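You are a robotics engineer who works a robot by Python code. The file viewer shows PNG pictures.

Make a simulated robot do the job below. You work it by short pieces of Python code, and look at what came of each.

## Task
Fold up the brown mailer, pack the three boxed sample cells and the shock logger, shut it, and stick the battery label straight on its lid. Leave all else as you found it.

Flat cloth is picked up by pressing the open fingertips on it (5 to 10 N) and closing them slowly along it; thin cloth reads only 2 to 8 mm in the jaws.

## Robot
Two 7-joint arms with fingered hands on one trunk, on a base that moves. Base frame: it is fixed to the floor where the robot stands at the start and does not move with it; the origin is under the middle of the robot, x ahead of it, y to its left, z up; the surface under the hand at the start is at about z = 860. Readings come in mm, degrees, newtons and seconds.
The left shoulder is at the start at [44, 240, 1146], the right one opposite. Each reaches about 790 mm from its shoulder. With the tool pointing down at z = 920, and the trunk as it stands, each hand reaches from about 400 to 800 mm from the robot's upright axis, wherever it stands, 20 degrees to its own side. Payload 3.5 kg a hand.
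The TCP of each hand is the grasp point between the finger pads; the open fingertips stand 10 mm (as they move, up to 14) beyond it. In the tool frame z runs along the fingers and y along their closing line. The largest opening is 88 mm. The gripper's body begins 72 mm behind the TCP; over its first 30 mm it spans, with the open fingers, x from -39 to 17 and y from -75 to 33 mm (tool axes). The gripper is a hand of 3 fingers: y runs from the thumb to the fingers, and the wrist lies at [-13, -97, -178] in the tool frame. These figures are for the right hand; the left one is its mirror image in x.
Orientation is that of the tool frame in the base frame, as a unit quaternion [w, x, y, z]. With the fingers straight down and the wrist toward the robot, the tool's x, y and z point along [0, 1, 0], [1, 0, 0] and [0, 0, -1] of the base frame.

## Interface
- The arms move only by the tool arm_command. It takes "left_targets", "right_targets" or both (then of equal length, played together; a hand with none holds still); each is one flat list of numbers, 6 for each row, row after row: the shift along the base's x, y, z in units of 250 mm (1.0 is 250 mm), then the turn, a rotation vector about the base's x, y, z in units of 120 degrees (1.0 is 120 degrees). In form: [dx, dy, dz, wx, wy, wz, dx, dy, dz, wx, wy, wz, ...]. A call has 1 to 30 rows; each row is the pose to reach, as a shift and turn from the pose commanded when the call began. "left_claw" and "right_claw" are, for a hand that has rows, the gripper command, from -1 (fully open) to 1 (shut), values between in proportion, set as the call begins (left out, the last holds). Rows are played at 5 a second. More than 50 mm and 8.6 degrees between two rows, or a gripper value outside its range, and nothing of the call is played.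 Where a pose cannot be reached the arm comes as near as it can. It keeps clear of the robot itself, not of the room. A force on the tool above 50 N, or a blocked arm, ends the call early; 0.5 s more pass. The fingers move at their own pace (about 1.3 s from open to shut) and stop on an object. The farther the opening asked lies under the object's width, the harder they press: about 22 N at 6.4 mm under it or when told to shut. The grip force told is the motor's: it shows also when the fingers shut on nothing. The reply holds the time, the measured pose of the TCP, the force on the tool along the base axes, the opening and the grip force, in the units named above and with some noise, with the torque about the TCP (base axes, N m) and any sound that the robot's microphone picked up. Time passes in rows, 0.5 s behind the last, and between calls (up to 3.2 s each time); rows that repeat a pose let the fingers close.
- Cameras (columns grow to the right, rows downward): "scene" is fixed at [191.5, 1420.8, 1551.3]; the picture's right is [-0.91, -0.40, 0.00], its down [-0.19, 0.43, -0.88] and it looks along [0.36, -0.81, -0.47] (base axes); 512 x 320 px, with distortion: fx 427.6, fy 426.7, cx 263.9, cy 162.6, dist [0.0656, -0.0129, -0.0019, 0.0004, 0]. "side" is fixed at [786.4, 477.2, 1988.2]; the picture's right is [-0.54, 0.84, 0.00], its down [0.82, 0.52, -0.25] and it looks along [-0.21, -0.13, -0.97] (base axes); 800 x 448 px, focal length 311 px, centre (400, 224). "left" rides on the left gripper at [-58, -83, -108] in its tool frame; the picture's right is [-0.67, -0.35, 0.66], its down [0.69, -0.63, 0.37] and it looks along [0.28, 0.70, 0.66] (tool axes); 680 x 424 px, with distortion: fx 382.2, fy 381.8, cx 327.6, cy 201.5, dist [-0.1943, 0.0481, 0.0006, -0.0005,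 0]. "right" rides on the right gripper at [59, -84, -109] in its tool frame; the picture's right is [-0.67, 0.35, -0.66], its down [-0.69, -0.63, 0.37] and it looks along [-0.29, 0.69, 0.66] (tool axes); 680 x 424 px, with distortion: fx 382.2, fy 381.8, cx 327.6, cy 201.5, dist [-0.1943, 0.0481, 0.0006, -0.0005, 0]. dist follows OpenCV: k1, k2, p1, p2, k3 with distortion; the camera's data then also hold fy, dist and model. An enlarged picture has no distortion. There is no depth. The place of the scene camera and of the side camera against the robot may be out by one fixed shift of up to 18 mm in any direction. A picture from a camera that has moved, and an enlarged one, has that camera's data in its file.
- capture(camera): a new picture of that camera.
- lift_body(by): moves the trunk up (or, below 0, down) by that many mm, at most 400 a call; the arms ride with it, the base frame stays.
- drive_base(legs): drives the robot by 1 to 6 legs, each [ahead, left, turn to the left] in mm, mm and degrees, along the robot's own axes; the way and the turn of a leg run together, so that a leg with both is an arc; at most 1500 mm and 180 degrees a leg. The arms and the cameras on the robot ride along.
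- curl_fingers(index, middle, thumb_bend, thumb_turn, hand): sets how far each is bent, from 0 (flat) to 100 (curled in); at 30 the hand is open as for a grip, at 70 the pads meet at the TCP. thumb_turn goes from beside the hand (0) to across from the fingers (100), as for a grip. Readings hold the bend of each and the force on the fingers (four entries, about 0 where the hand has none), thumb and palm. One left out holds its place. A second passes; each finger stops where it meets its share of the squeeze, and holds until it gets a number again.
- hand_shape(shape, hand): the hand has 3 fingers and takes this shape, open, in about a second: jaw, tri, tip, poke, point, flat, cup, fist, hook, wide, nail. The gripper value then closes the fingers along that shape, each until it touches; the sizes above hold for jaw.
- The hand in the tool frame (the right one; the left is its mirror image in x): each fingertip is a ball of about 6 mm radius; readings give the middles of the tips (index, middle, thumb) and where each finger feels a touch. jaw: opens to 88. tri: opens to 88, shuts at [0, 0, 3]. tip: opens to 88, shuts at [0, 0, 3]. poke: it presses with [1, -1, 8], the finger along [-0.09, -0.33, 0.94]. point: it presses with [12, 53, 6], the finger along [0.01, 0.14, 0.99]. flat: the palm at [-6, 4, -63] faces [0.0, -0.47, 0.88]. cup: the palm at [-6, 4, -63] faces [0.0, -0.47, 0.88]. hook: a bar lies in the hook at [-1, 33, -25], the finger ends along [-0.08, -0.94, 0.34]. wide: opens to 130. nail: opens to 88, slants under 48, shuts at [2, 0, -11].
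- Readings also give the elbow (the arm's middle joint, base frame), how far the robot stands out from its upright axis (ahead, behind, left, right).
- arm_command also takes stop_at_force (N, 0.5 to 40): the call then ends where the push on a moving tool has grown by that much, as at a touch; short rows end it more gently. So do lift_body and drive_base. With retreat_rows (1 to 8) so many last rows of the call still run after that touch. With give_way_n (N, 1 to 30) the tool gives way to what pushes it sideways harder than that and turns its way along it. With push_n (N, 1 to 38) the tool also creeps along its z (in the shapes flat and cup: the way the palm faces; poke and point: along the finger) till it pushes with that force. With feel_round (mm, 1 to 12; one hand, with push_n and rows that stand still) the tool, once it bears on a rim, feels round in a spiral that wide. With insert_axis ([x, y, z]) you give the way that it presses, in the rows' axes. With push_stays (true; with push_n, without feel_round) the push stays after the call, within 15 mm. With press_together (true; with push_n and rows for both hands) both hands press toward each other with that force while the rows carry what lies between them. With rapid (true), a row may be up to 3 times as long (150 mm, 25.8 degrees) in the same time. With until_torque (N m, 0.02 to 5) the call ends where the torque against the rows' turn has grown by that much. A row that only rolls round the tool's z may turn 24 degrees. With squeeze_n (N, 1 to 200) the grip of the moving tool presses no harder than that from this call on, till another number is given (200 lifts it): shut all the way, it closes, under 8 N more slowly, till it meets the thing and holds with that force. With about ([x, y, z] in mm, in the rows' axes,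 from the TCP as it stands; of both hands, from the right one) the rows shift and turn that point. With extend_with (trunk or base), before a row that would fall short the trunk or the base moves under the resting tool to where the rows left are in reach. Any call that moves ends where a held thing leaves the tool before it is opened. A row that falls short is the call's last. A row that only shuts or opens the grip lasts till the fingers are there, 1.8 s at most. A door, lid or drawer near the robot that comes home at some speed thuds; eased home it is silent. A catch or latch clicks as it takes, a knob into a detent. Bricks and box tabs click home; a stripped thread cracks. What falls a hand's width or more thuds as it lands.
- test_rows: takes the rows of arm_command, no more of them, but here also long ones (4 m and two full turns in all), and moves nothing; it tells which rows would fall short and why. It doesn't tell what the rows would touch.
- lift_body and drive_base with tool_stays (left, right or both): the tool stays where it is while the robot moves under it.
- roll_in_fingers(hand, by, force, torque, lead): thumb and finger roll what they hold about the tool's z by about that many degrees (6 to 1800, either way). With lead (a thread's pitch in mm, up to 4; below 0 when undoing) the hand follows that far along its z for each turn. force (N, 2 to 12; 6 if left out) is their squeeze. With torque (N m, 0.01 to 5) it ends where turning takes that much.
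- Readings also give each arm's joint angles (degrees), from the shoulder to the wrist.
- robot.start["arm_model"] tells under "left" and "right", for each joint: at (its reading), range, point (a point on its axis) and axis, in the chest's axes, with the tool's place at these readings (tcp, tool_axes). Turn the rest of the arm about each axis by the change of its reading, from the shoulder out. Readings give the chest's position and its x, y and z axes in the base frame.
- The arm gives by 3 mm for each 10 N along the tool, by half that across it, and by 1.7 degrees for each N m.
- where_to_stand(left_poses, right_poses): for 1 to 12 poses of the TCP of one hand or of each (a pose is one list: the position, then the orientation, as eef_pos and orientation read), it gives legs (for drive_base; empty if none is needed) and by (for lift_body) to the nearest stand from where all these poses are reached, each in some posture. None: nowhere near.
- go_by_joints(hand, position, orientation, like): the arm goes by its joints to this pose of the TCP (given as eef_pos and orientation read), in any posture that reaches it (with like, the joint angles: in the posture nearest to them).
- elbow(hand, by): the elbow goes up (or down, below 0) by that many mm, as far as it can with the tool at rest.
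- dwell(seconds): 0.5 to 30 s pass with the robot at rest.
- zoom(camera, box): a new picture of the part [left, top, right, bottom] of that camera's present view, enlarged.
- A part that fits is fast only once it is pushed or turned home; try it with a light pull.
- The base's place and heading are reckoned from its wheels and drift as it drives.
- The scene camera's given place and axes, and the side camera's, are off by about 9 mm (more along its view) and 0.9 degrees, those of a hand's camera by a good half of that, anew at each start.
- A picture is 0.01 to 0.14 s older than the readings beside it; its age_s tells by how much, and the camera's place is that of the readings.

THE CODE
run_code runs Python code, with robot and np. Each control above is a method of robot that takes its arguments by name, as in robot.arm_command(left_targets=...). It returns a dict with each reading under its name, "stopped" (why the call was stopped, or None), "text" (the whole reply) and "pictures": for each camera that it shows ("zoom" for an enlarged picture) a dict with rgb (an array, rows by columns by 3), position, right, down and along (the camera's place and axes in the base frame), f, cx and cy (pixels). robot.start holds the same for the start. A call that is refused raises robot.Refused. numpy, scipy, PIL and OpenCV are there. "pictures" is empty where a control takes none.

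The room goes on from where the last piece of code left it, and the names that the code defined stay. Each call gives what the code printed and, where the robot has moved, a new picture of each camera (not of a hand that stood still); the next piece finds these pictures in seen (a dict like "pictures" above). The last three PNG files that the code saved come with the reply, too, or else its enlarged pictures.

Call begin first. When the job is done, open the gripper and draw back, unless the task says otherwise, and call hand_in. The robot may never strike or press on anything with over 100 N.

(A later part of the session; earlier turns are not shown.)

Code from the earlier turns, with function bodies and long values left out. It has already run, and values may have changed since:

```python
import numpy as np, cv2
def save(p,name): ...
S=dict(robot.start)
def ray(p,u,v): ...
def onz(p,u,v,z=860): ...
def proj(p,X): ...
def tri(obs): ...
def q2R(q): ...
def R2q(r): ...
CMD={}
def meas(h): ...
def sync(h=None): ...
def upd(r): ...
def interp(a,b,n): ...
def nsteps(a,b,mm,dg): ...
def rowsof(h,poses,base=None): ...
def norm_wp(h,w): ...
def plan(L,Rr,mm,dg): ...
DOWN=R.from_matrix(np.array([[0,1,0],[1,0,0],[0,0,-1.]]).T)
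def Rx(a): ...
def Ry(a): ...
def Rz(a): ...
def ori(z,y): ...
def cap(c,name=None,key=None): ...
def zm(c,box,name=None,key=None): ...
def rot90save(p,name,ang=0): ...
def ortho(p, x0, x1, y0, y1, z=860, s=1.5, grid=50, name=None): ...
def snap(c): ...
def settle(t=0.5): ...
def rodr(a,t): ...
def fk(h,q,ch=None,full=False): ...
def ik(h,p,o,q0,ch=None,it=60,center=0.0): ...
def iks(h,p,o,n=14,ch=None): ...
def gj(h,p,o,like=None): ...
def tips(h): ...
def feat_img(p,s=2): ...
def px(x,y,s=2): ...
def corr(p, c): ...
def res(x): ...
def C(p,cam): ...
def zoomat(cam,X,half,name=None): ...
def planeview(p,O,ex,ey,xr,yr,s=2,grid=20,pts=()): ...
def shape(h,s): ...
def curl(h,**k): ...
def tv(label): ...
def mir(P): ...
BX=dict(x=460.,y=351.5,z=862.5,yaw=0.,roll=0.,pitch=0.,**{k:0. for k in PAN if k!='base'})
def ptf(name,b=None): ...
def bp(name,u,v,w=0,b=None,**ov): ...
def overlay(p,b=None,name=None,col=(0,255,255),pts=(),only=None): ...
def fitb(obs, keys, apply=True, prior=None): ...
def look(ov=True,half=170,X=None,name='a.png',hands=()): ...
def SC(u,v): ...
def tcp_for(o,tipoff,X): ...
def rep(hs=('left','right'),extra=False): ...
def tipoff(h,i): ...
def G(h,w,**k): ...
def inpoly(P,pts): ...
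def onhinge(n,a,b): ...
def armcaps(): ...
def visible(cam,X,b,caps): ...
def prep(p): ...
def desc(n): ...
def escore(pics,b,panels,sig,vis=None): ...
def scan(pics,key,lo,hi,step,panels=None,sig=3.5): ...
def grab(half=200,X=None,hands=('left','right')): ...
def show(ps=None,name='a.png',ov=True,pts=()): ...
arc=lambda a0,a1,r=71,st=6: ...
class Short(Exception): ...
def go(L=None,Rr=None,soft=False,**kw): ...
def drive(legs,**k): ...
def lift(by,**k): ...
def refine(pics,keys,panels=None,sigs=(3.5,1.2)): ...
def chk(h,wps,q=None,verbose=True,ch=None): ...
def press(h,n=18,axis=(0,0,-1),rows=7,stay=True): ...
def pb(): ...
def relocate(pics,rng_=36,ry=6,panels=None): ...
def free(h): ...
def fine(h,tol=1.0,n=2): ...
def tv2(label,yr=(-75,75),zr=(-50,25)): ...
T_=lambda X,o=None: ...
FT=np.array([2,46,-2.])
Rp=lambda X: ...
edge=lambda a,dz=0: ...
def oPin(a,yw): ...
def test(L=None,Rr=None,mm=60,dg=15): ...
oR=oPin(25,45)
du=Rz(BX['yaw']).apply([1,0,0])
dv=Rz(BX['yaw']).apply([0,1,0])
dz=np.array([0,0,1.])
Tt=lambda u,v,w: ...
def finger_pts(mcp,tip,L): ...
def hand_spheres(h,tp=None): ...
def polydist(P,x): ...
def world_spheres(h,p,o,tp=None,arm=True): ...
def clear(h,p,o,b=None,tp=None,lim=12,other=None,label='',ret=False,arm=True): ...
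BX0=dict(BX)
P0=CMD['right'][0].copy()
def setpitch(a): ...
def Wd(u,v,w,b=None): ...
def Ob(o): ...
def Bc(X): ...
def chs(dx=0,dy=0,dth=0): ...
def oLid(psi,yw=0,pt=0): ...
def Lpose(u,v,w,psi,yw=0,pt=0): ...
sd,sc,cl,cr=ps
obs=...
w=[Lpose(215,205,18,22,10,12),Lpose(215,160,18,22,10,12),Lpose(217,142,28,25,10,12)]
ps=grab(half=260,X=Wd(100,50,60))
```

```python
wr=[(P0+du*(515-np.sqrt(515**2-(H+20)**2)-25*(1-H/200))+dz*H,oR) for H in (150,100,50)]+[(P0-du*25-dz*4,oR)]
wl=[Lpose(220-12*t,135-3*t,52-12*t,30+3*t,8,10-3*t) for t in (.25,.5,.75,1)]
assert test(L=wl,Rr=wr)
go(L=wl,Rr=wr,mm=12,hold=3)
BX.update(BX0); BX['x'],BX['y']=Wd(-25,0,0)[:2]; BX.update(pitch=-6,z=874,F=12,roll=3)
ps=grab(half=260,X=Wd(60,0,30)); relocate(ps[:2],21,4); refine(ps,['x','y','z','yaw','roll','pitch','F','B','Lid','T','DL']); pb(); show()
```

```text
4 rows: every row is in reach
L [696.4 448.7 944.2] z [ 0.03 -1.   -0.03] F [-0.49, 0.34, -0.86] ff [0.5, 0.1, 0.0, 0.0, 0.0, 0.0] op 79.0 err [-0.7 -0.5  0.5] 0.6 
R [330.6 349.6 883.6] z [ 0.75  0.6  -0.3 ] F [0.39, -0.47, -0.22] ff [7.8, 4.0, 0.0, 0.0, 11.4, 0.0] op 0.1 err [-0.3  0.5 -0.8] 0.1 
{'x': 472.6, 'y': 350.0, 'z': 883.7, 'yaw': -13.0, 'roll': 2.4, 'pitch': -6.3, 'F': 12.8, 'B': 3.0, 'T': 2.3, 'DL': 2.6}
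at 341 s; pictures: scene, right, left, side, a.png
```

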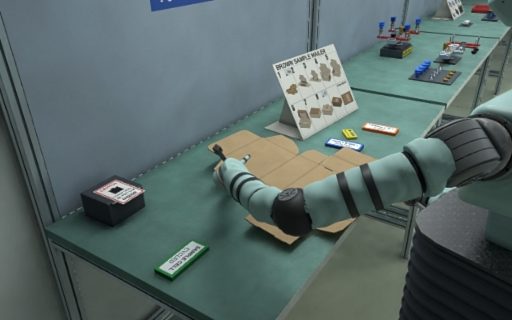

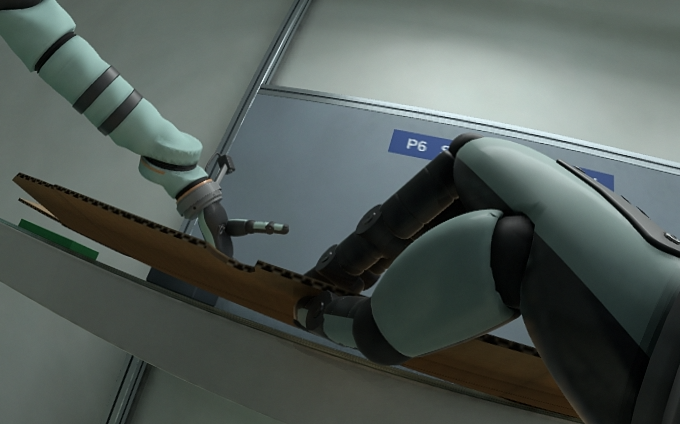

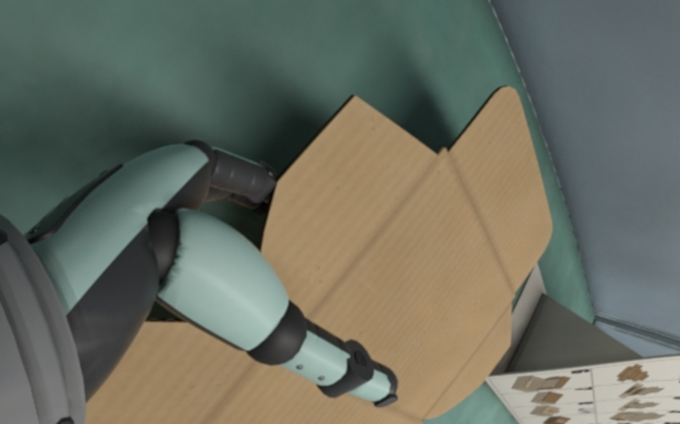

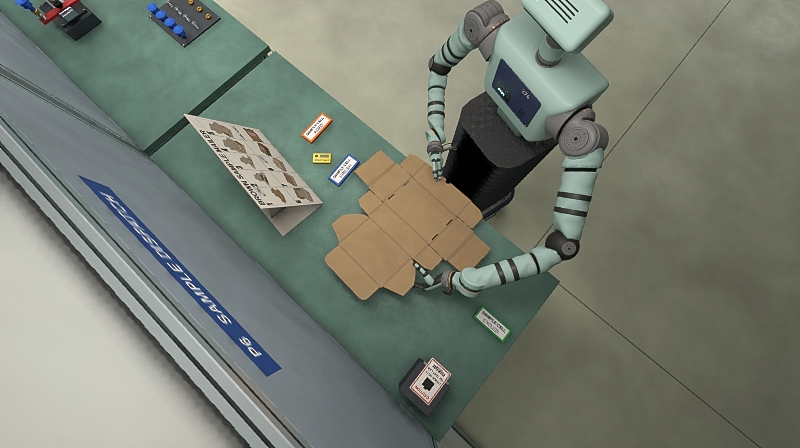

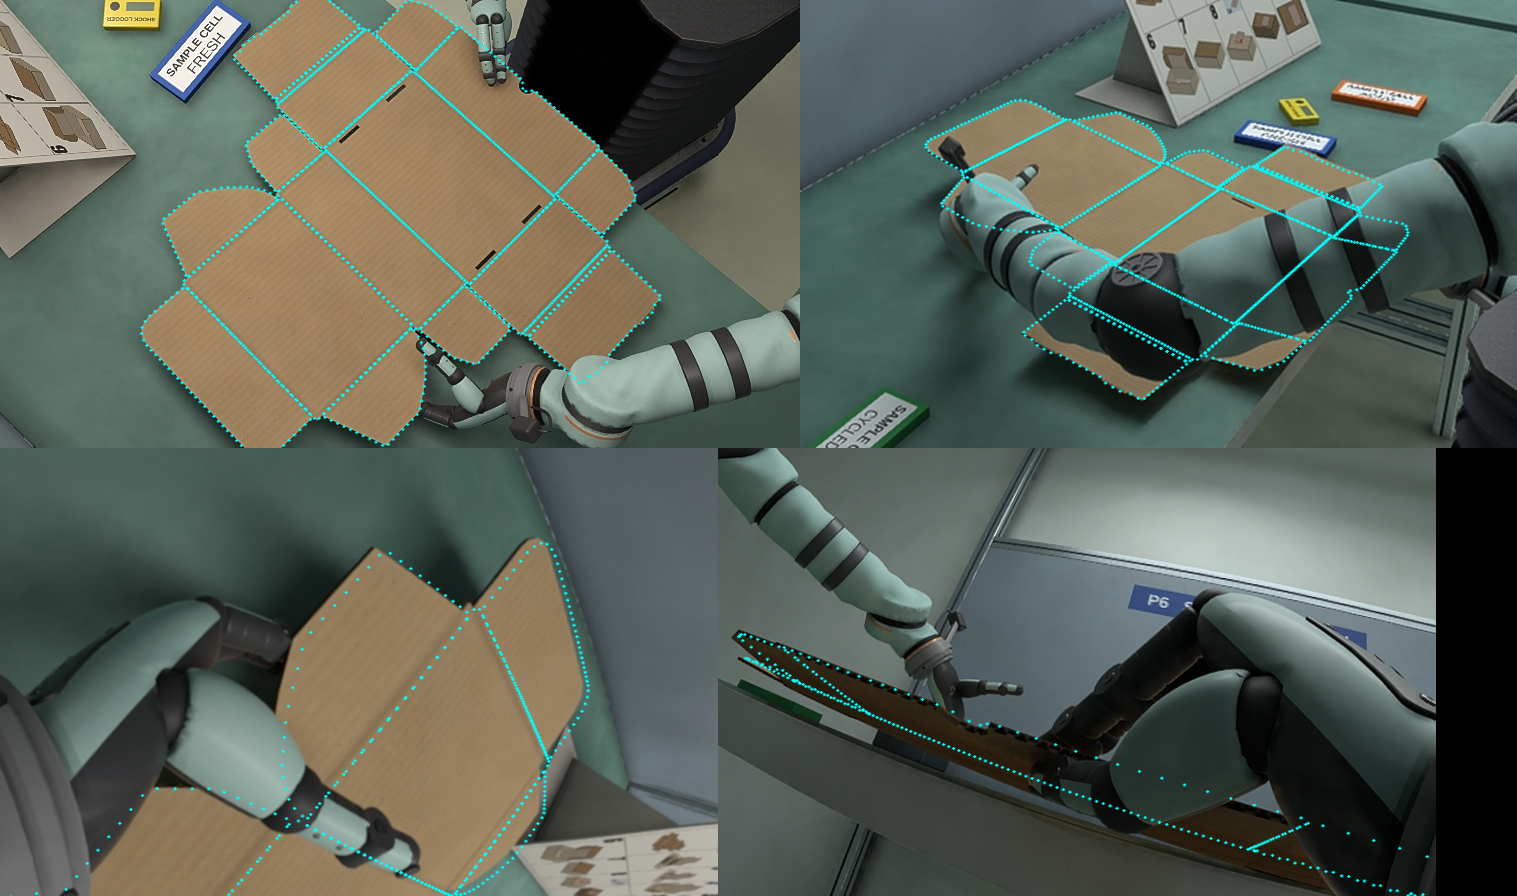

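```python
go(Rr=(CMD['right'][0]-dz*9,None),mm=4)
go(Rr=(None,None),rc=0.4,hold=5)
go(Rr=[(CMD['right'][0]-du*8-dz*3,None),(CMD['right'][0]-du*45-dv*20-dz*3,None)],mm=6)
sync('right')
mid=Wd(-80,-130,110)
w=[(CMD['right'][0]+dz*90-dv*20,None),(mid,oR),(mid,Ob(Rz(50)*Ry(-10)*DOWN))]
assert test(Rr=w); go(Rr=w)
BX.update(z=875,roll=0,pitch=-8)
ps=grab(half=260,X=Wd(60,0,30)); relocate(ps[:2],12,3)
for _ in range(2): refine(ps,['x','y','z','yaw','roll','pitch','F','B','Lid','T','DL'])
pb(); show(); rep(['left'],True)
```

```text
R [331.  347.9 876. ] z [ 0.75  0.59 -0.3 ] F [-0.6, 1.2, 2.5] ff [5.5, 7.7, 0.1, 0.0, 11.2, 0.0] op 0.1 err [ 0.1 -1.2  0.6] 0.3 
R [331.2 348.3 875.7] z [ 0.74  0.6  -0.3 ] F [-0.25, 0.19, 0.92] ff [0.0, 0.1, 0.1, 0.1, 0.0, 0.0] op 26.8 err [ 0.3 -0.8  0.3] 0.1 
R [283.2 336.7 872.7] z [ 0.74  0.6  -0.3 ] F [1.4, 0.1, -0.7] ff [0.0, 0.0, 0.0, 0.0, 0.0, 0.0] op 26.8 err [-0.1  0.3  0.3] 0.2 
10 rows: every row is in reach
R [393.  239.2 973.6] z [ 0.14  0.11 -0.98] F [0.3, 0.4, 0.8] ff [0.1, 0.0, 0.0, 0.0, 0.0, 0.0] op 26.8 err [-1.3 -0.5 -0.4] 0.4 
{'x': 469.6, 'y': 346.4, 'z': 881.5, 'yaw': -13.0, 'roll': 1.6, 'pitch': -7.4, 'F': 13.5, 'B': 3.0, 'Lid': -1.4, 'T': 4.8, 'DL': 3.3}
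L [696.6 448.6 944.2] z [ 0.03 -1.   -0.03] F [0.8, -0.4, 0.5] ff [0.5, 0.0, 0.0, 0.0, 0.0, 0.1] op 78.9 err [-0.5 -0.6  0.5] 0.5 
   g 0.0 bend [39.0, 30.0, 35.0, 97.0] tips [[721.5, 446.9, 913.8], [715.9, 448.0, 897.7], [669.9, 445.4, 986.0]] J [44.7, 56.2, -44.4, 70.2, 120.6, -36.5, 98.7] touch [[-9.4, 31.4, -25.1], None, None]
at 355 s; pictures: scene, right, side, a.png
```

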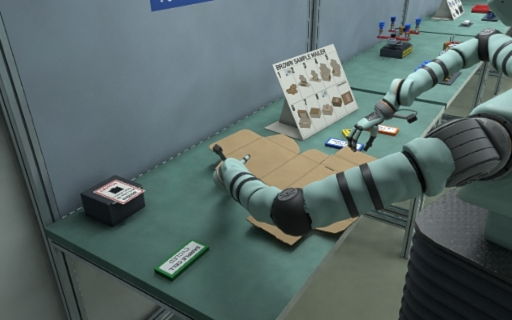

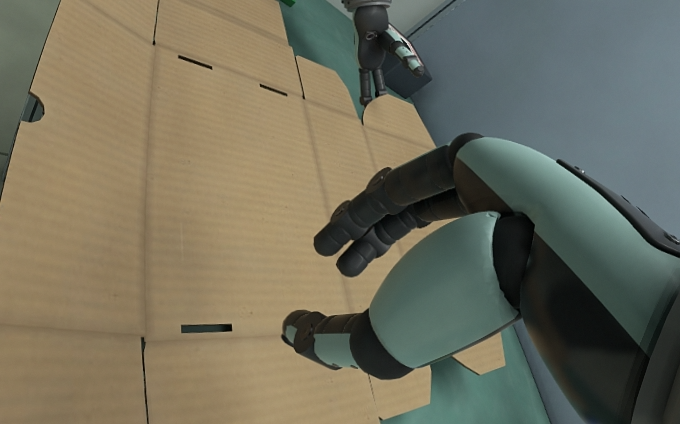

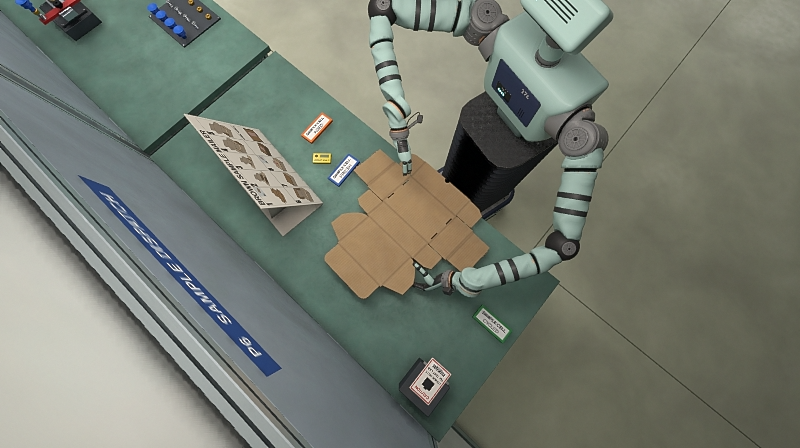

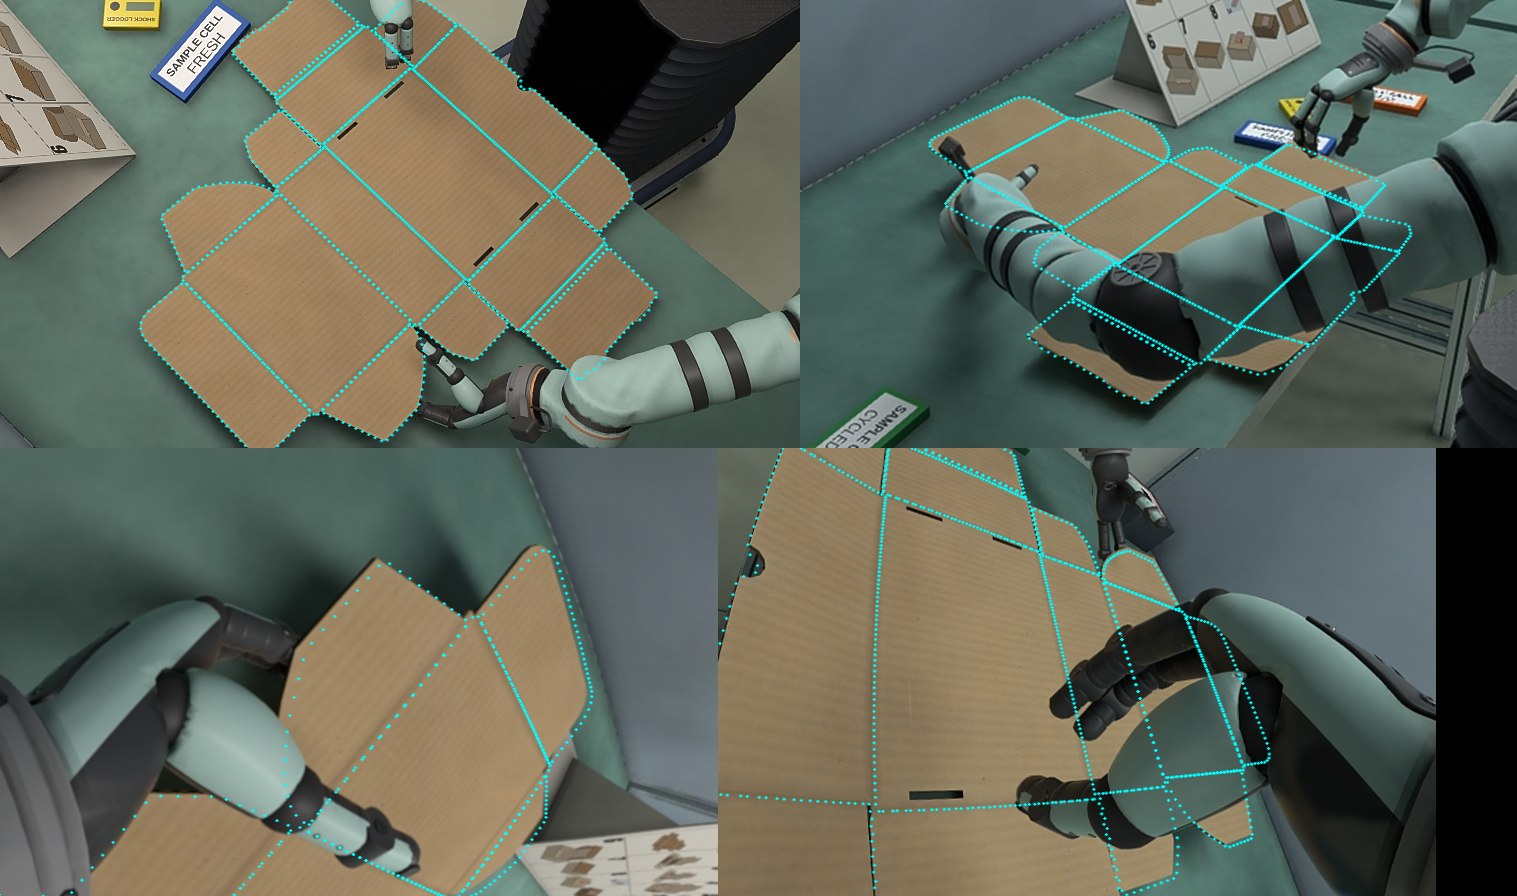

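```python
FR=dict(BX); du=Rz(FR['yaw']).apply([1,0,0]); dv=Rz(FR['yaw']).apply([0,1,0])
oR=Ob(Rz(60)*Ry(-8)*DOWN)
w=[(Wd(-25,-30,70),oR),(Wd(-25,-30,11),oR)]
assert test(Rr=w)
go(Rr=w[:1],rc=-0.2); sync('right'); go(Rr=w[1:],mm=6,hold=2); press('right',18,rows=10); rep(['right'],True)
BX.update(z=862.5,roll=0,pitch=0,B=18,Lid=3)
def Lb(chi,r=160,v=122,psi=None,yw=0,pt=-5):
    c=np.radians(chi); psi=np.clip(chi+12,35,100) if psi is None else psi
    return Lpose(76+r*np.cos(c)+6*np.sin(c),v,r*np.sin(c)-6*np.cos(c),psi,yw,pt)
print(Bc(meas('left')[0]+meas('left')[1].apply(FT)))
w=[Lb(18,157,128,yw=8,pt=3),Lb(25,yw=5,pt=0)]+[Lb(c) for c in (35,45,55)]
assert chk('left',w+[Lb(c) for c in (75,95,115,140)])
for c,bb,ll in ((25,20,8),(55,48,14),(100,92,16)): clear('left',*Lb(c),b=dict(B=bb,Lid=ll,DL=8),lim=6,label=str(c)); clear('right',*meas('right'),b=dict(B=bb,Lid=ll),lim=15)
sync('left'); go(L=w,mm=8,hold=3); rep(['right'])
BX.update(B=48,Lid=14,DL=10)
ps=grab(half=230,X=Wd(60,0,60)); scan(ps,'B',30,60,2); refine(ps,['x','y','yaw','F','B','Lid','T','DL']); pb(); show()
```

```text
3 rows: every row is in reach
R [436.5 320.3 932.2] z [ 0.1   0.1  -0.99] F [0.1, -0.2, -1.0] ff [0.0, 0.0, 0.1, 0.1, 0.0, 0.1] op 51.8 err [-2.  -2.5 -1.8] 0.3 
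R [441.2 323.4 879.6] z [ 0.09  0.1  -0.99] F [0.63, -0.64, 9.08] ff [0.1, 0.0, 0.0, 0.0, 8.7, 0.1] op 52.4 err [2.7 0.6 4.6] 0.3 
R [441.5 324.2 876.7] z [ 0.09  0.09 -0.99] F [2.39, -2.51, 16.11] ff [0.1, 0.0, 0.0, 0.0, 17.6, 0.0] op 51.3 err [0. 0. 0.] 0.0 
R [441.5 324.2 876.7] z [ 0.09  0.09 -0.99] F [2.39, -2.51, 16.11] ff [0.1, 0.0, 0.0, 0.0, 17.6, 0.0] op 51.3 err [0. 0. 0.] 0.0 
   g 0.1 bend [46.0, 46.0, 49.0, 99.0] tips [[459.9, 351.2, 877.2], [471.1, 341.3, 877.5], [418.9, 300.4, 870.8]] J [83.4, 35.1, -97.6, 92.5, 77.5, -21.9, 18.9] touch [None, None, [2.8, -36.8, 8.8]]
[220.2 160.4  40. ]
chk left ok (28, 8, [-14.0, 20.0, 5.0, 116.0, 125.0, -53.0, 12.0]) end [-14.  20.   5. 116. 125. -53.  12.] elbow [114. 799. 925.]
25 left index0/DL:-8 index2/DL:-7 index1/DL:-6 palm/DL:-1 middle2/DL:-1 middle0/DL:0 middle2/Lid:3 index2/Lid:3
 right thumb2/base:0 thumb2/table:3 middle2/base:7 index2/base:7 middle2/table:10 index2/table:10
55 left index2/DL:-8 index0/DL:-6 index1/DL:-2 palm/DL:-1 index2/Lid:1 middle0/DL:2 middle2/DL:2 middle2/Lid:5
 right thumb2/base:0 thumb2/table:3 middle2/base:7 index2/base:7 middle2/table:10 index2/table:10
100 left index2/DL:-5 index0/DL:-3 palm/DL:-1 index1/DL:1 index2/Lid:2 middle0/DL:2 middle2/DL:2 middle2/Lid:5
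 right thumb2/base:0 thumb2/table:3 middle2/base:7 index2/base:7 middle2/table:10 index2/table:10
L [ 623.1  436.3 1012.8] z [-0.3  -0.95  0.04] F [1.29, 0.91, -1.28] ff [2.0, 0.1, 0.0, 0.0, 0.1, 0.0] op 79.1 err [-2.1 -1.5  1.4] 0.3 
R [437.5 322.6 876.3] z [ 0.09  0.09 -0.99] F [-2.65, -4.19, 17.37] ff [0.0, 0.1, 0.0, 0.0, 17.2, 0.0] op 52.5 err [-4.  -1.6 -0.4] 0.4 
{'x': 468.5, 'y': 339.3, 'z': 862.5, 'yaw': -16.7, 'F': 11.8, 'B': 52.0, 'Lid': 14.0, 'T': -2.8, 'DL': 12.7}
at 371 s; pictures: scene, right, left, side, a.png
```

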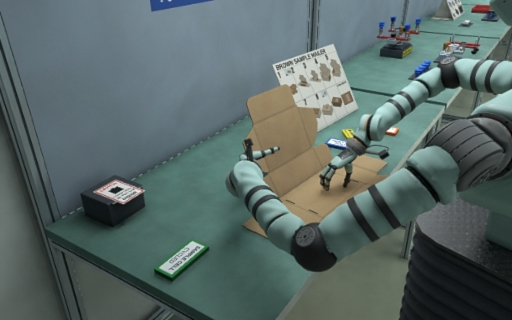

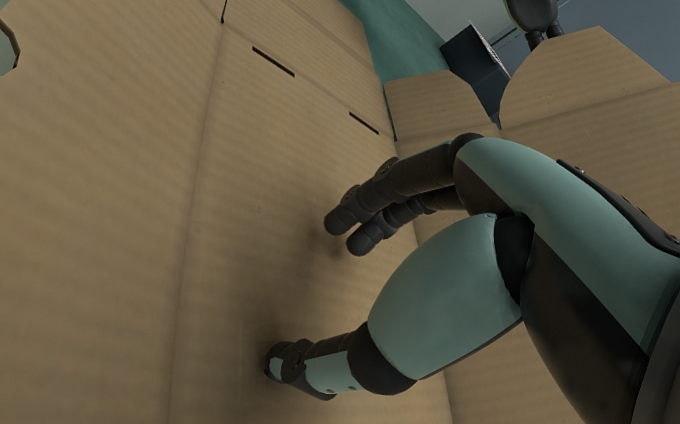

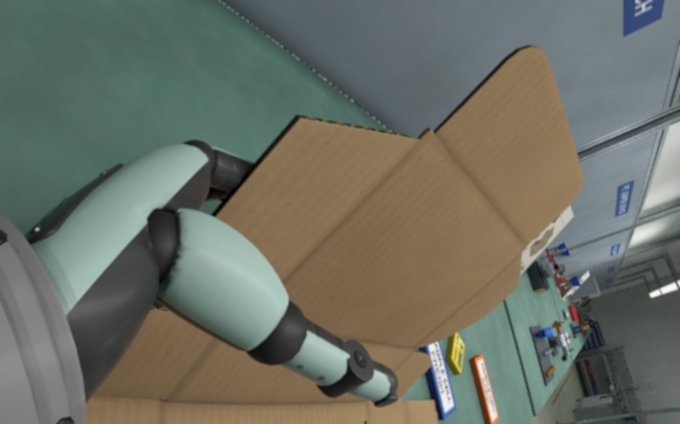

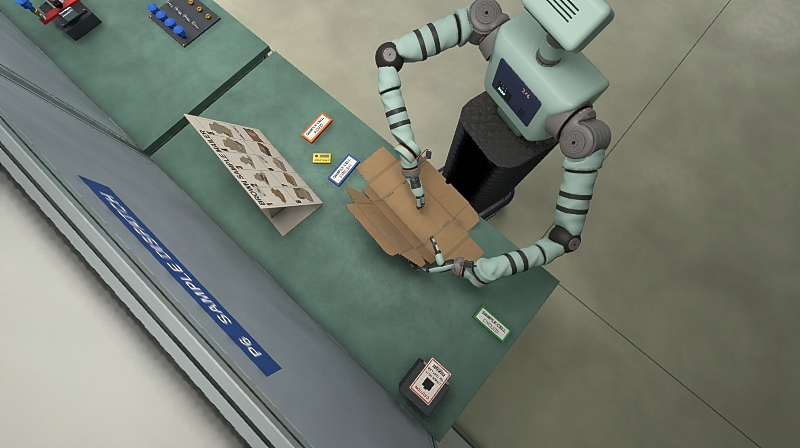

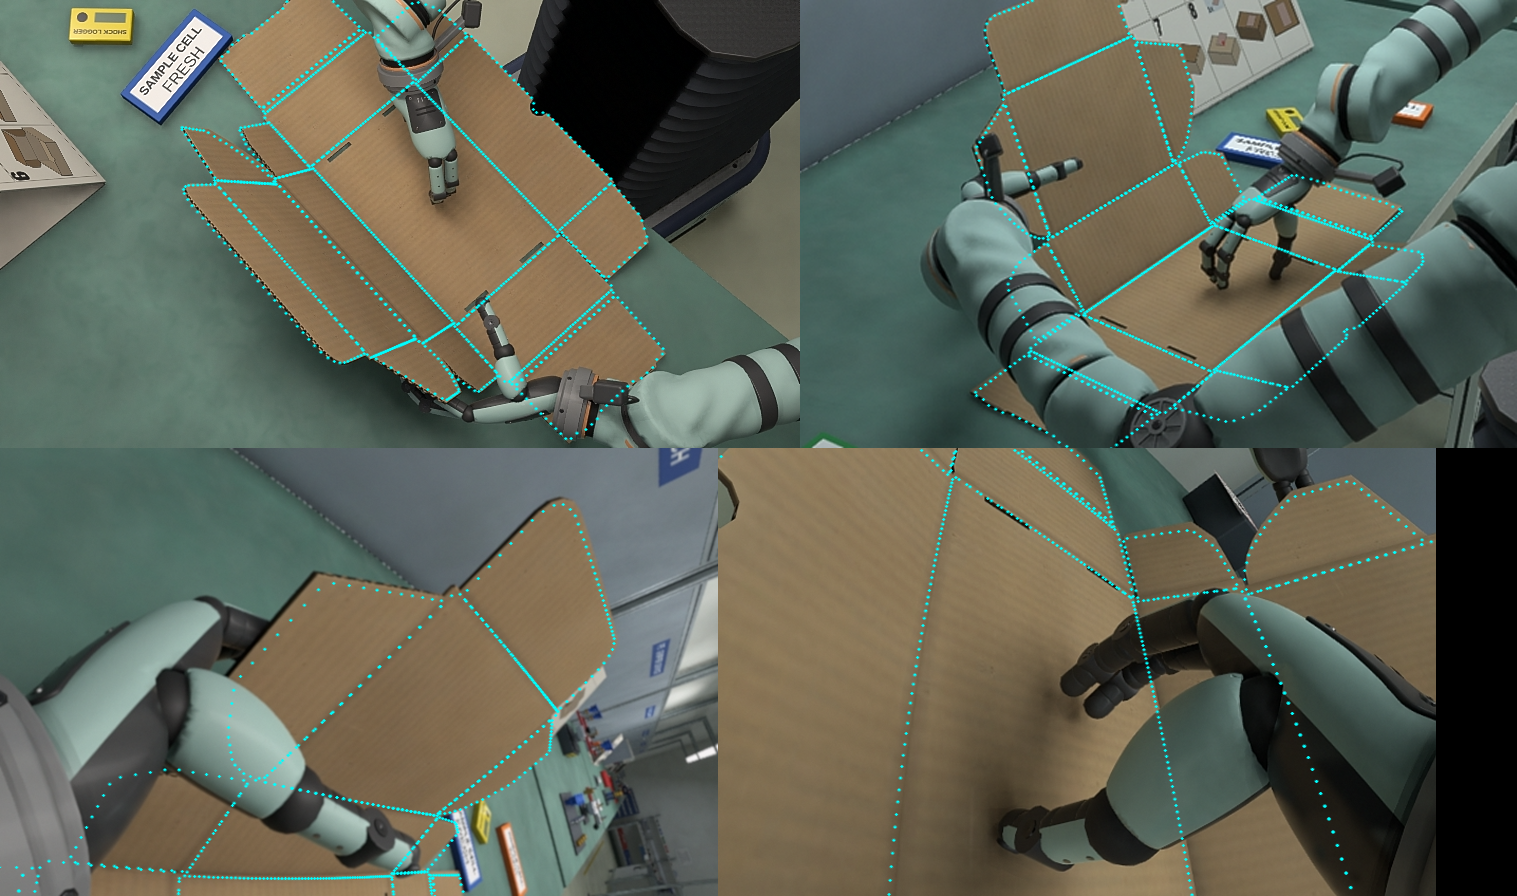

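```python
def setFR():
    global FR,du,dv
    FR=dict(BX); du=Rz(FR['yaw']).apply([1,0,0]); dv=Rz(FR['yaw']).apply([0,1,0])
setFR(); c=Bc(meas('left')[0]+meas('left')[1].apply(FT)); print(c,np.hypot(c[0]-76,c[2]),np.degrees(np.arctan2(c[2],c[0]-76)))
vv=132
w=[Lb(c,v=vv) for c in (65,75,85,95,105)]
assert chk('left',w)
clear('right',*meas('right'),b=dict(B=102,Lid=18),lim=25,other=w[-1])
sync('left'); go(L=w,mm=8,hold=3); rep(['right'])
BX.update(B=100,Lid=16)
ps=grab(half=230,X=Wd(30,0,90)); scan(ps,'B',85,110,2); refine(ps,['x','y','yaw','B','Lid','T','DL']); pb(); show()
```

```text
[161.8 137.9 129. ] 154.92785417735573 56.37147464102199
chk left ok (37, 3, [10.0, 29.0, 5.0, 99.0, 127.0, -55.0, 22.0]) end [  5.  28.   5. 104. 126. -55.  22.] elbow [226. 791. 936.]
 right thumb2/base:0 thumb2/table:3 index2/base:6 middle2/base:7 index2/table:9 middle2/table:10 wrist/DR:17 thumb1/base:18 forearm/DR:18
L [ 504.3  468.9 1010.8] z [-0.37 -0.93 -0.01] F [0.92, -0.21, 0.1] ff [0.8, 0.0, 0.0, 0.0, 0.0, 0.0] op 79.1 err [ 2.3 -0.3 -3.3] 0.2 
R [437.1 322.5 876.4] z [ 0.08  0.09 -0.99] F [-3.08, -3.84, 17.35] ff [0.0, 0.0, 0.0, 0.0, 19.5, 0.0] op 52.5 err [-4.4 -1.7 -0.3] 0.4 
{'x': 469.5, 'y': 340.8, 'z': 862.5, 'yaw': -16.7, 'F': 11.8, 'B': 95.0, 'Lid': 16.0, 'T': 1.6, 'DL': 9.1}
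at 379 s; pictures: scene, left, side, a.png
```

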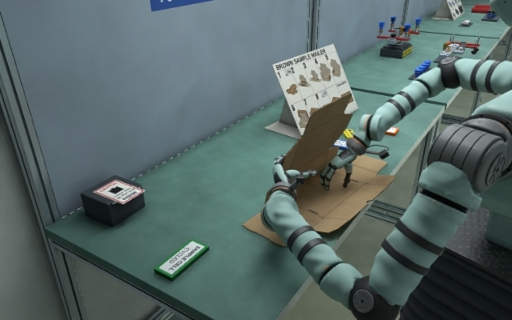

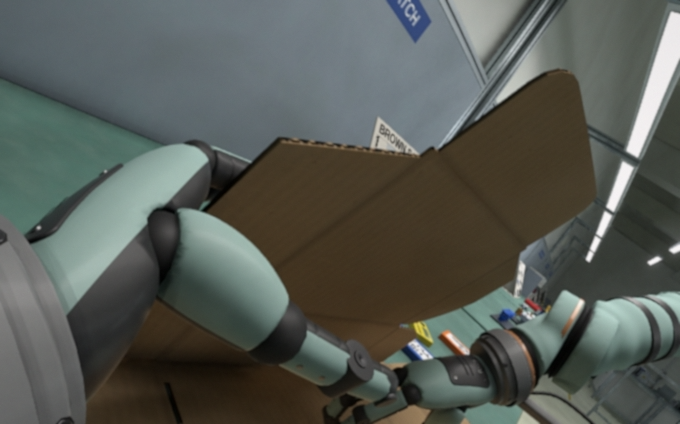

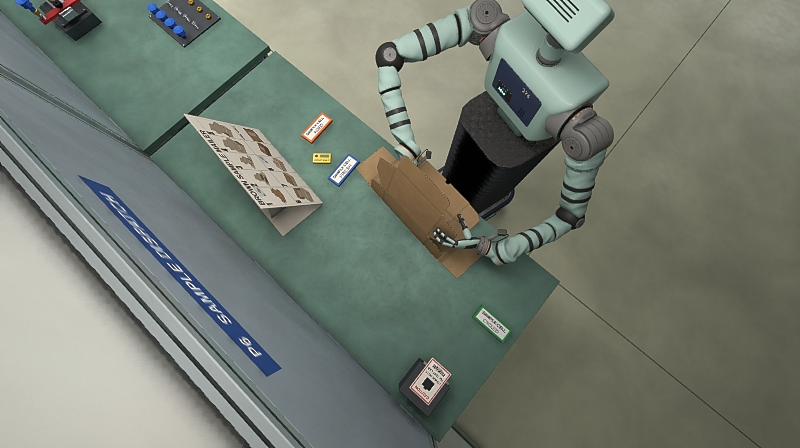

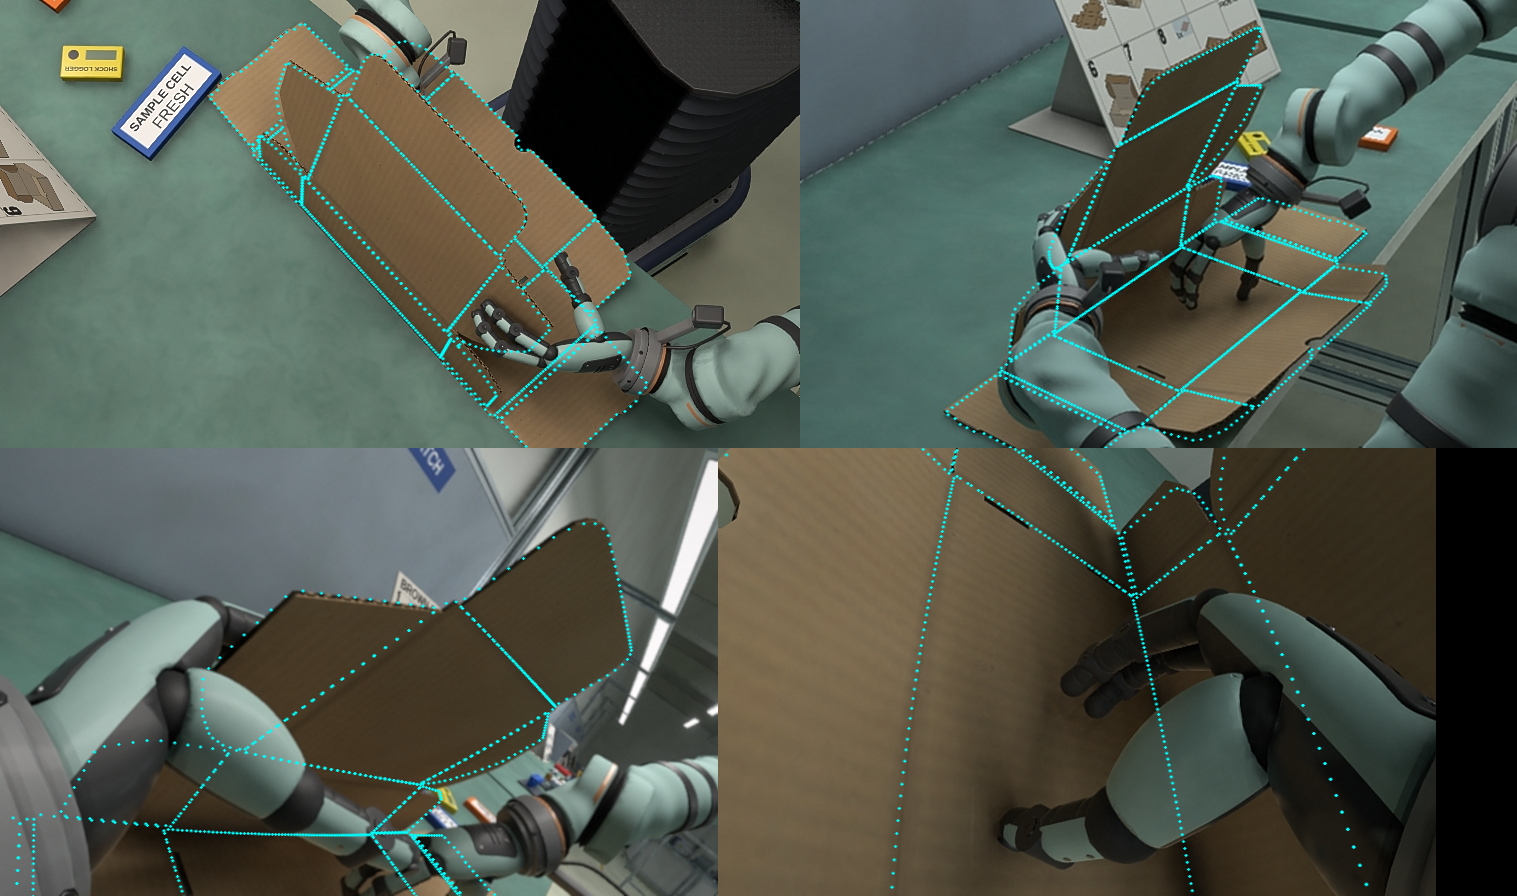

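```python
go(L=[Lb(c,v=vv) for c in (95,85,75,65,55,45,40)],mm=10,hold=3)
BX.update(B=55,Lid=0,DL=0)
ps=grab(half=230,X=Wd(60,0,90)); scan(ps,'B',40,70,2); refine(ps,['x','y','yaw','F','B','Lid','T','DL']); pb(); show(ps[:2]); setFR()
oR=Ob(Rz(65)*Ry(-8)*DOWN)
w=[(Wd(-10,-215,70),oR),(Wd(-10,-222,12),oR)]
for B_,L_ in ((100,16),(115,18),(132,20)): clear('right',*w[1],b=dict(B=B_,Lid=L_),lim=25)
sync('right'); w0=[(CMD['right'][0]+dz*25,None),(CMD['right'][0]+dz*55-dv*30,None)]
assert chk('right',w0+w)
go(Rr=w0+w[:1],rc=0.5); sync('right'); go(Rr=w[1:],mm=8,hold=2); press('right',25,rows=10); rep(['right'],True)
```

```text
L [669.3 419.1 990.1] z [-0.35 -0.93  0.05] F [-0.38, 0.26, -0.24] ff [0.0, 0.0, 0.0, 0.1, 0.1, 0.1] op 81.1 err [ 1.9 -0.4 -2. ] 0.3 
{'x': 470.0, 'y': 341.8, 'z': 862.5, 'yaw': -16.7, 'F': 26.3, 'B': 60.0, 'Lid': -1.0, 'T': 1.6, 'DL': 2.4}
 right thumb2/IR:-1 thumb2/table:2 middle2/SR:7 index2/SR:7 middle2/MR:7 index2/MR:9 middle2/IR:10 middle2/table:10 index2/table:10
 right thumb2/IR:-1 thumb2/table:2 middle2/SR:7 index2/SR:7 middle2/MR:7 index2/MR:9 middle2/IR:10 middle2/table:10 index2/table:10
 right thumb2/IR:-1 thumb2/table:2 middle2/SR:7 index2/SR:7 middle2/MR:7 middle1/BR:8 middle0/BR:8 index2/MR:9 middle2/IR:10
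chk right ok (42, 2, [67.0, 61.0, -73.0, 95.0, 122.0, -44.0, -31.0]) end [ 58.  56. -68.  89. 119. -44. -37.] elbow [  59.  -34. 1122.]
R [399.7 139.1 925.9] z [ 0.1   0.11 -0.99] F [-0.3, 0.5, 0.2] ff [0.1, 0.1, 0.0, 0.0, 0.0, 0.1] op 22.7 err [ 1.2  0.3 -8.1] 1.0 
R [396.9 131.2 876. ] z [ 0.09  0.1  -0.99] F [-0.12, -0.36, 0.39] ff [0.0, 0.0, 0.0, 0.1, 0.1, 0.0] op 22.7 err [ 0.4 -0.8  0. ] 0.5 
R [398.2 130.8 875.6] z [ 0.09  0.1  -0.99] F [-2.67, -2.92, 22.28] ff [0.1, 0.1, 0.0, 0.1, 22.8, 0.0] op 24.2 err [0. 0. 0.] 0.0 
R [398.2 130.8 875.6] z [ 0.09  0.1  -0.99] F [-2.67, -2.92, 22.28] ff [0.1, 0.1, 0.0, 0.1, 22.8, 0.0] op 24.2 err [0. 0. 0.] 0.0 
   g 0.1 bend [60.0, 60.0, 58.0, 100.0] tips [[406.1, 146.3, 874.2], [416.8, 137.2, 875.6], [386.8, 118.3, 871.5]] J [65.8, 58.1, -80.1, 89.4, 125.7, -36.5, -41.5] touch [None, None, [2.8, -19.7, 9.1]]
at 396 s; pictures: scene, right, left, side, a.png
```

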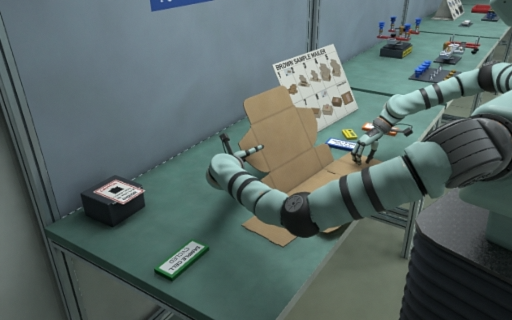

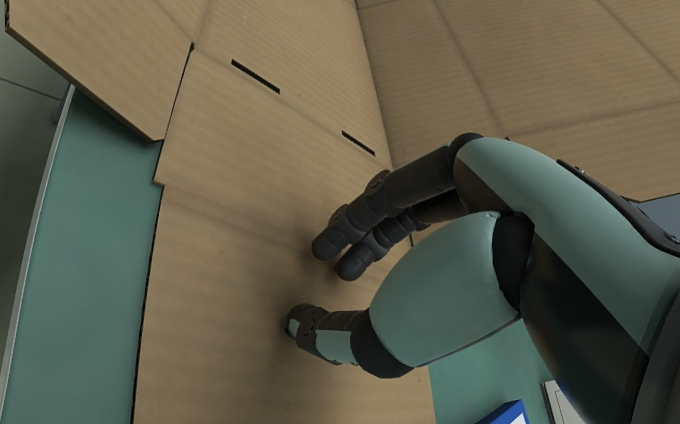

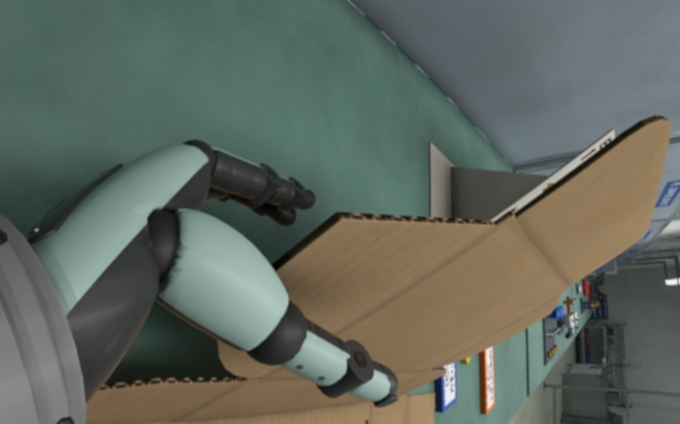

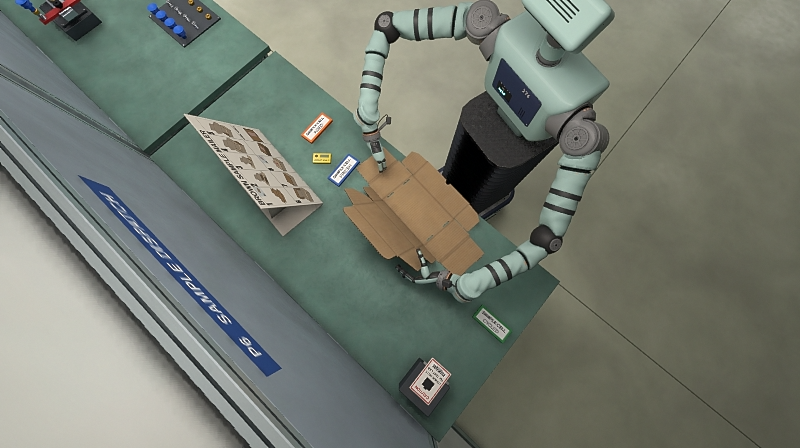

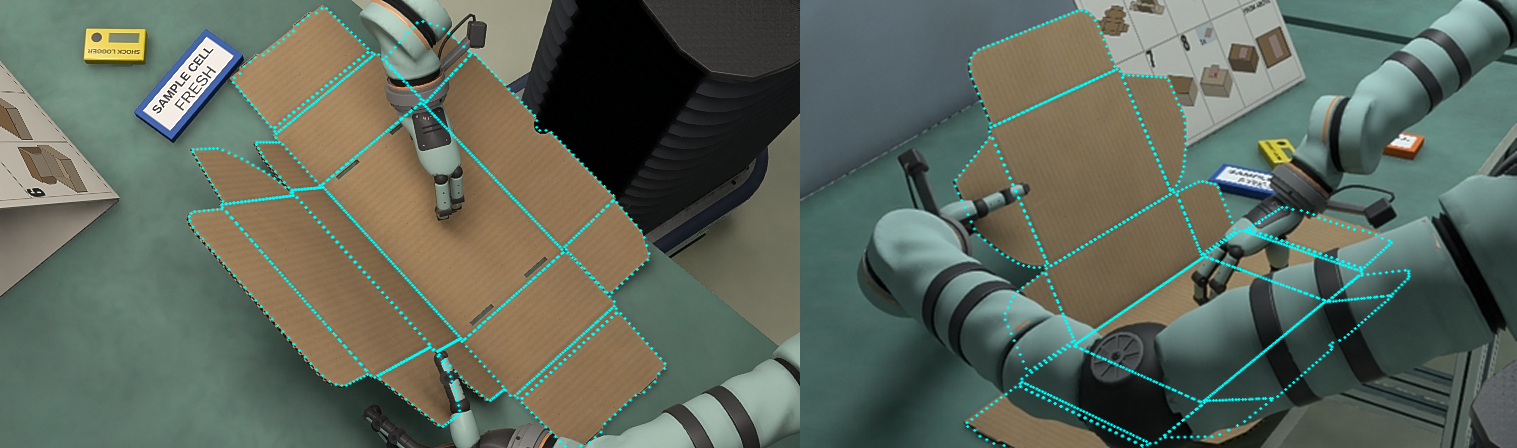

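```python
w=[Lb(c,v=vv) for c in (55,65,75,85,95,105,115,125,137)]
assert chk('left',w)
clear('left',*w[-1],b=dict(B=128,Lid=18,DL=10),lim=20,other=meas('right'))
sync('left'); go(L=w[:6],mm=12,hold=1); go(L=w[6:],mm=8,hold=5); rep(['right'])
BX.update(B=127,Lid=17,DL=10)
ps=grab(half=230,X=Wd(-10,0,90)); scan(ps,'B',115,140,2); refine(ps,['x','y','yaw','B','Lid','T','DL']); pb(); show()
```

```text
chk left ok (32, 0, [38.0, 44.0, -19.0, 68.0, 132.0, -57.0, 59.0]) end [ -8.  21.   8. 111. 128. -60.  16.] elbow [141. 797. 924.]
 left middle2/DL:0 middle1/DL:6 middle0/DL:7 index2/DL:8 index0/DL:10 palm/DL:10 index1/DL:11 middle2/Lid:12 index2/Lid:15
L [ 503.1  471.3 1014.8] z [-0.37 -0.93 -0.01] F [0.1, -0.2, -1.1] ff [0.9, 0.0, 0.0, 0.0, 0.0, 0.0] op 81.1 err [-0.4 -0.4  0.7] 0.4 
L [428.5 494.2 971.4] z [-0.37 -0.93 -0.01] F [1.5, -0.17, 0.55] ff [0.0, 1.4, 0.0, 0.0, 0.1, 0.1] op 79.0 err [-1.   0.3 -0.1] 0.4 
R [399.3 131.6 875.6] z [ 0.09  0.1  -0.99] F [-0.9, -1.45, 25.63] ff [0.0, 0.0, 0.0, 0.1, 26.0, 0.0] op 22.1 err [1.1 0.8 0. ] 0.1 
{'x': 469.3, 'y': 342.8, 'z': 862.5, 'yaw': -16.7, 'F': 26.3, 'B': 126.6, 'Lid': 15.4, 'T': -3.6, 'DL': 9.4}
at 407 s; pictures: scene, left, side, a.png
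```

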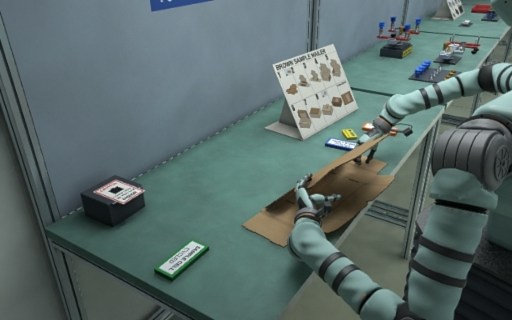

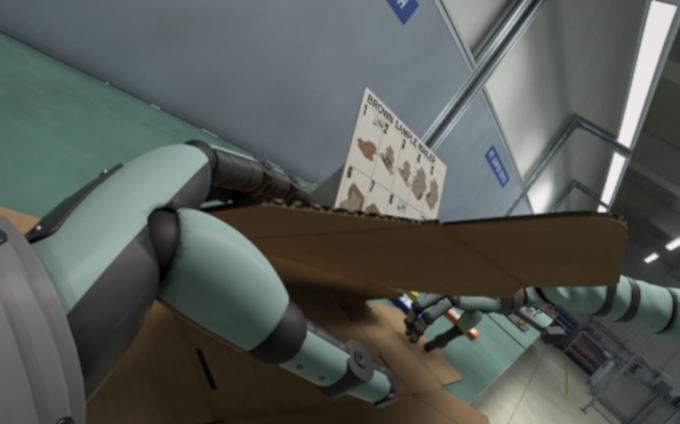

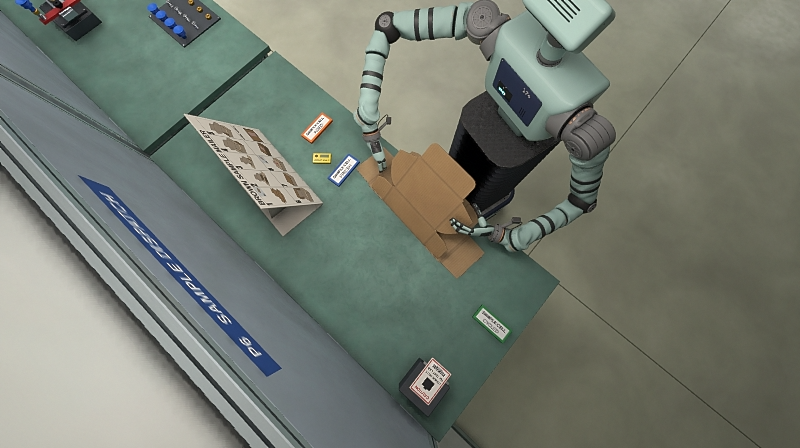

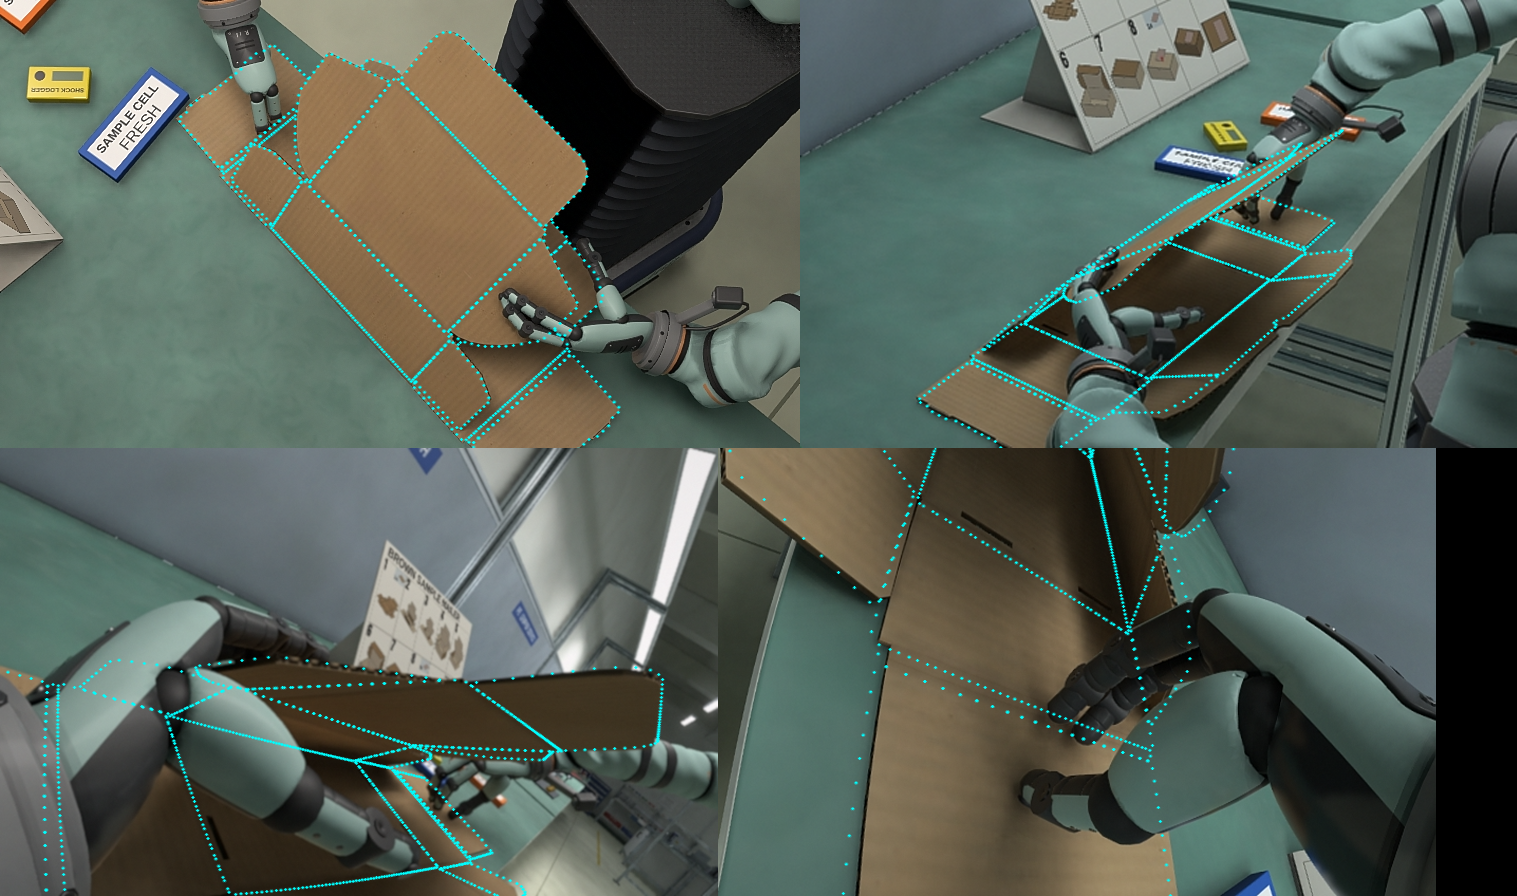

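```python
go(L=[Lb(c,v=vv) for c in (125,110,95,80,70)],mm=12,hold=3)
BX.update(B=88,Lid=0,DL=0,T=0)
def meas_ang(keys,scans=(),half=230,X=None,hands=('left','right'),n=1):
    ps=grab(half=half,X=X,hands=hands)
    for k,lo,hi in scans: scan(ps,k,lo,hi,2)
    for _ in range(n): refine(ps,keys)
    pb(); return ps
ps=meas_ang(['x','y','yaw','F','B','Lid','T','DL'],[('B',70,105),('F',8,35)],X=Wd(30,0,90))
settle(25)
ps=meas_ang(['F','B','Lid','T','DL'],X=Wd(30,0,90)); show()
```

```text
L [ 595.7  445.9 1022.8] z [-0.37 -0.93  0.02] F [-0.01, 0.27, -0.07] ff [0.0, 0.1, 0.0, 0.0, 0.3, 0.0] op 80.1 err [-0.1  2.   2.1] 0.4 
{'x': 470.8, 'y': 341.1, 'z': 862.5, 'yaw': -16.9, 'F': 20.9, 'B': 80.0, 'DL': -1.1}
{'x': 470.8, 'y': 341.1, 'z': 862.5, 'yaw': -16.9, 'F': 19.9, 'B': 80.0, 'DL': -1.1}
at 443 s; pictures: scene, left, side, a.png
```

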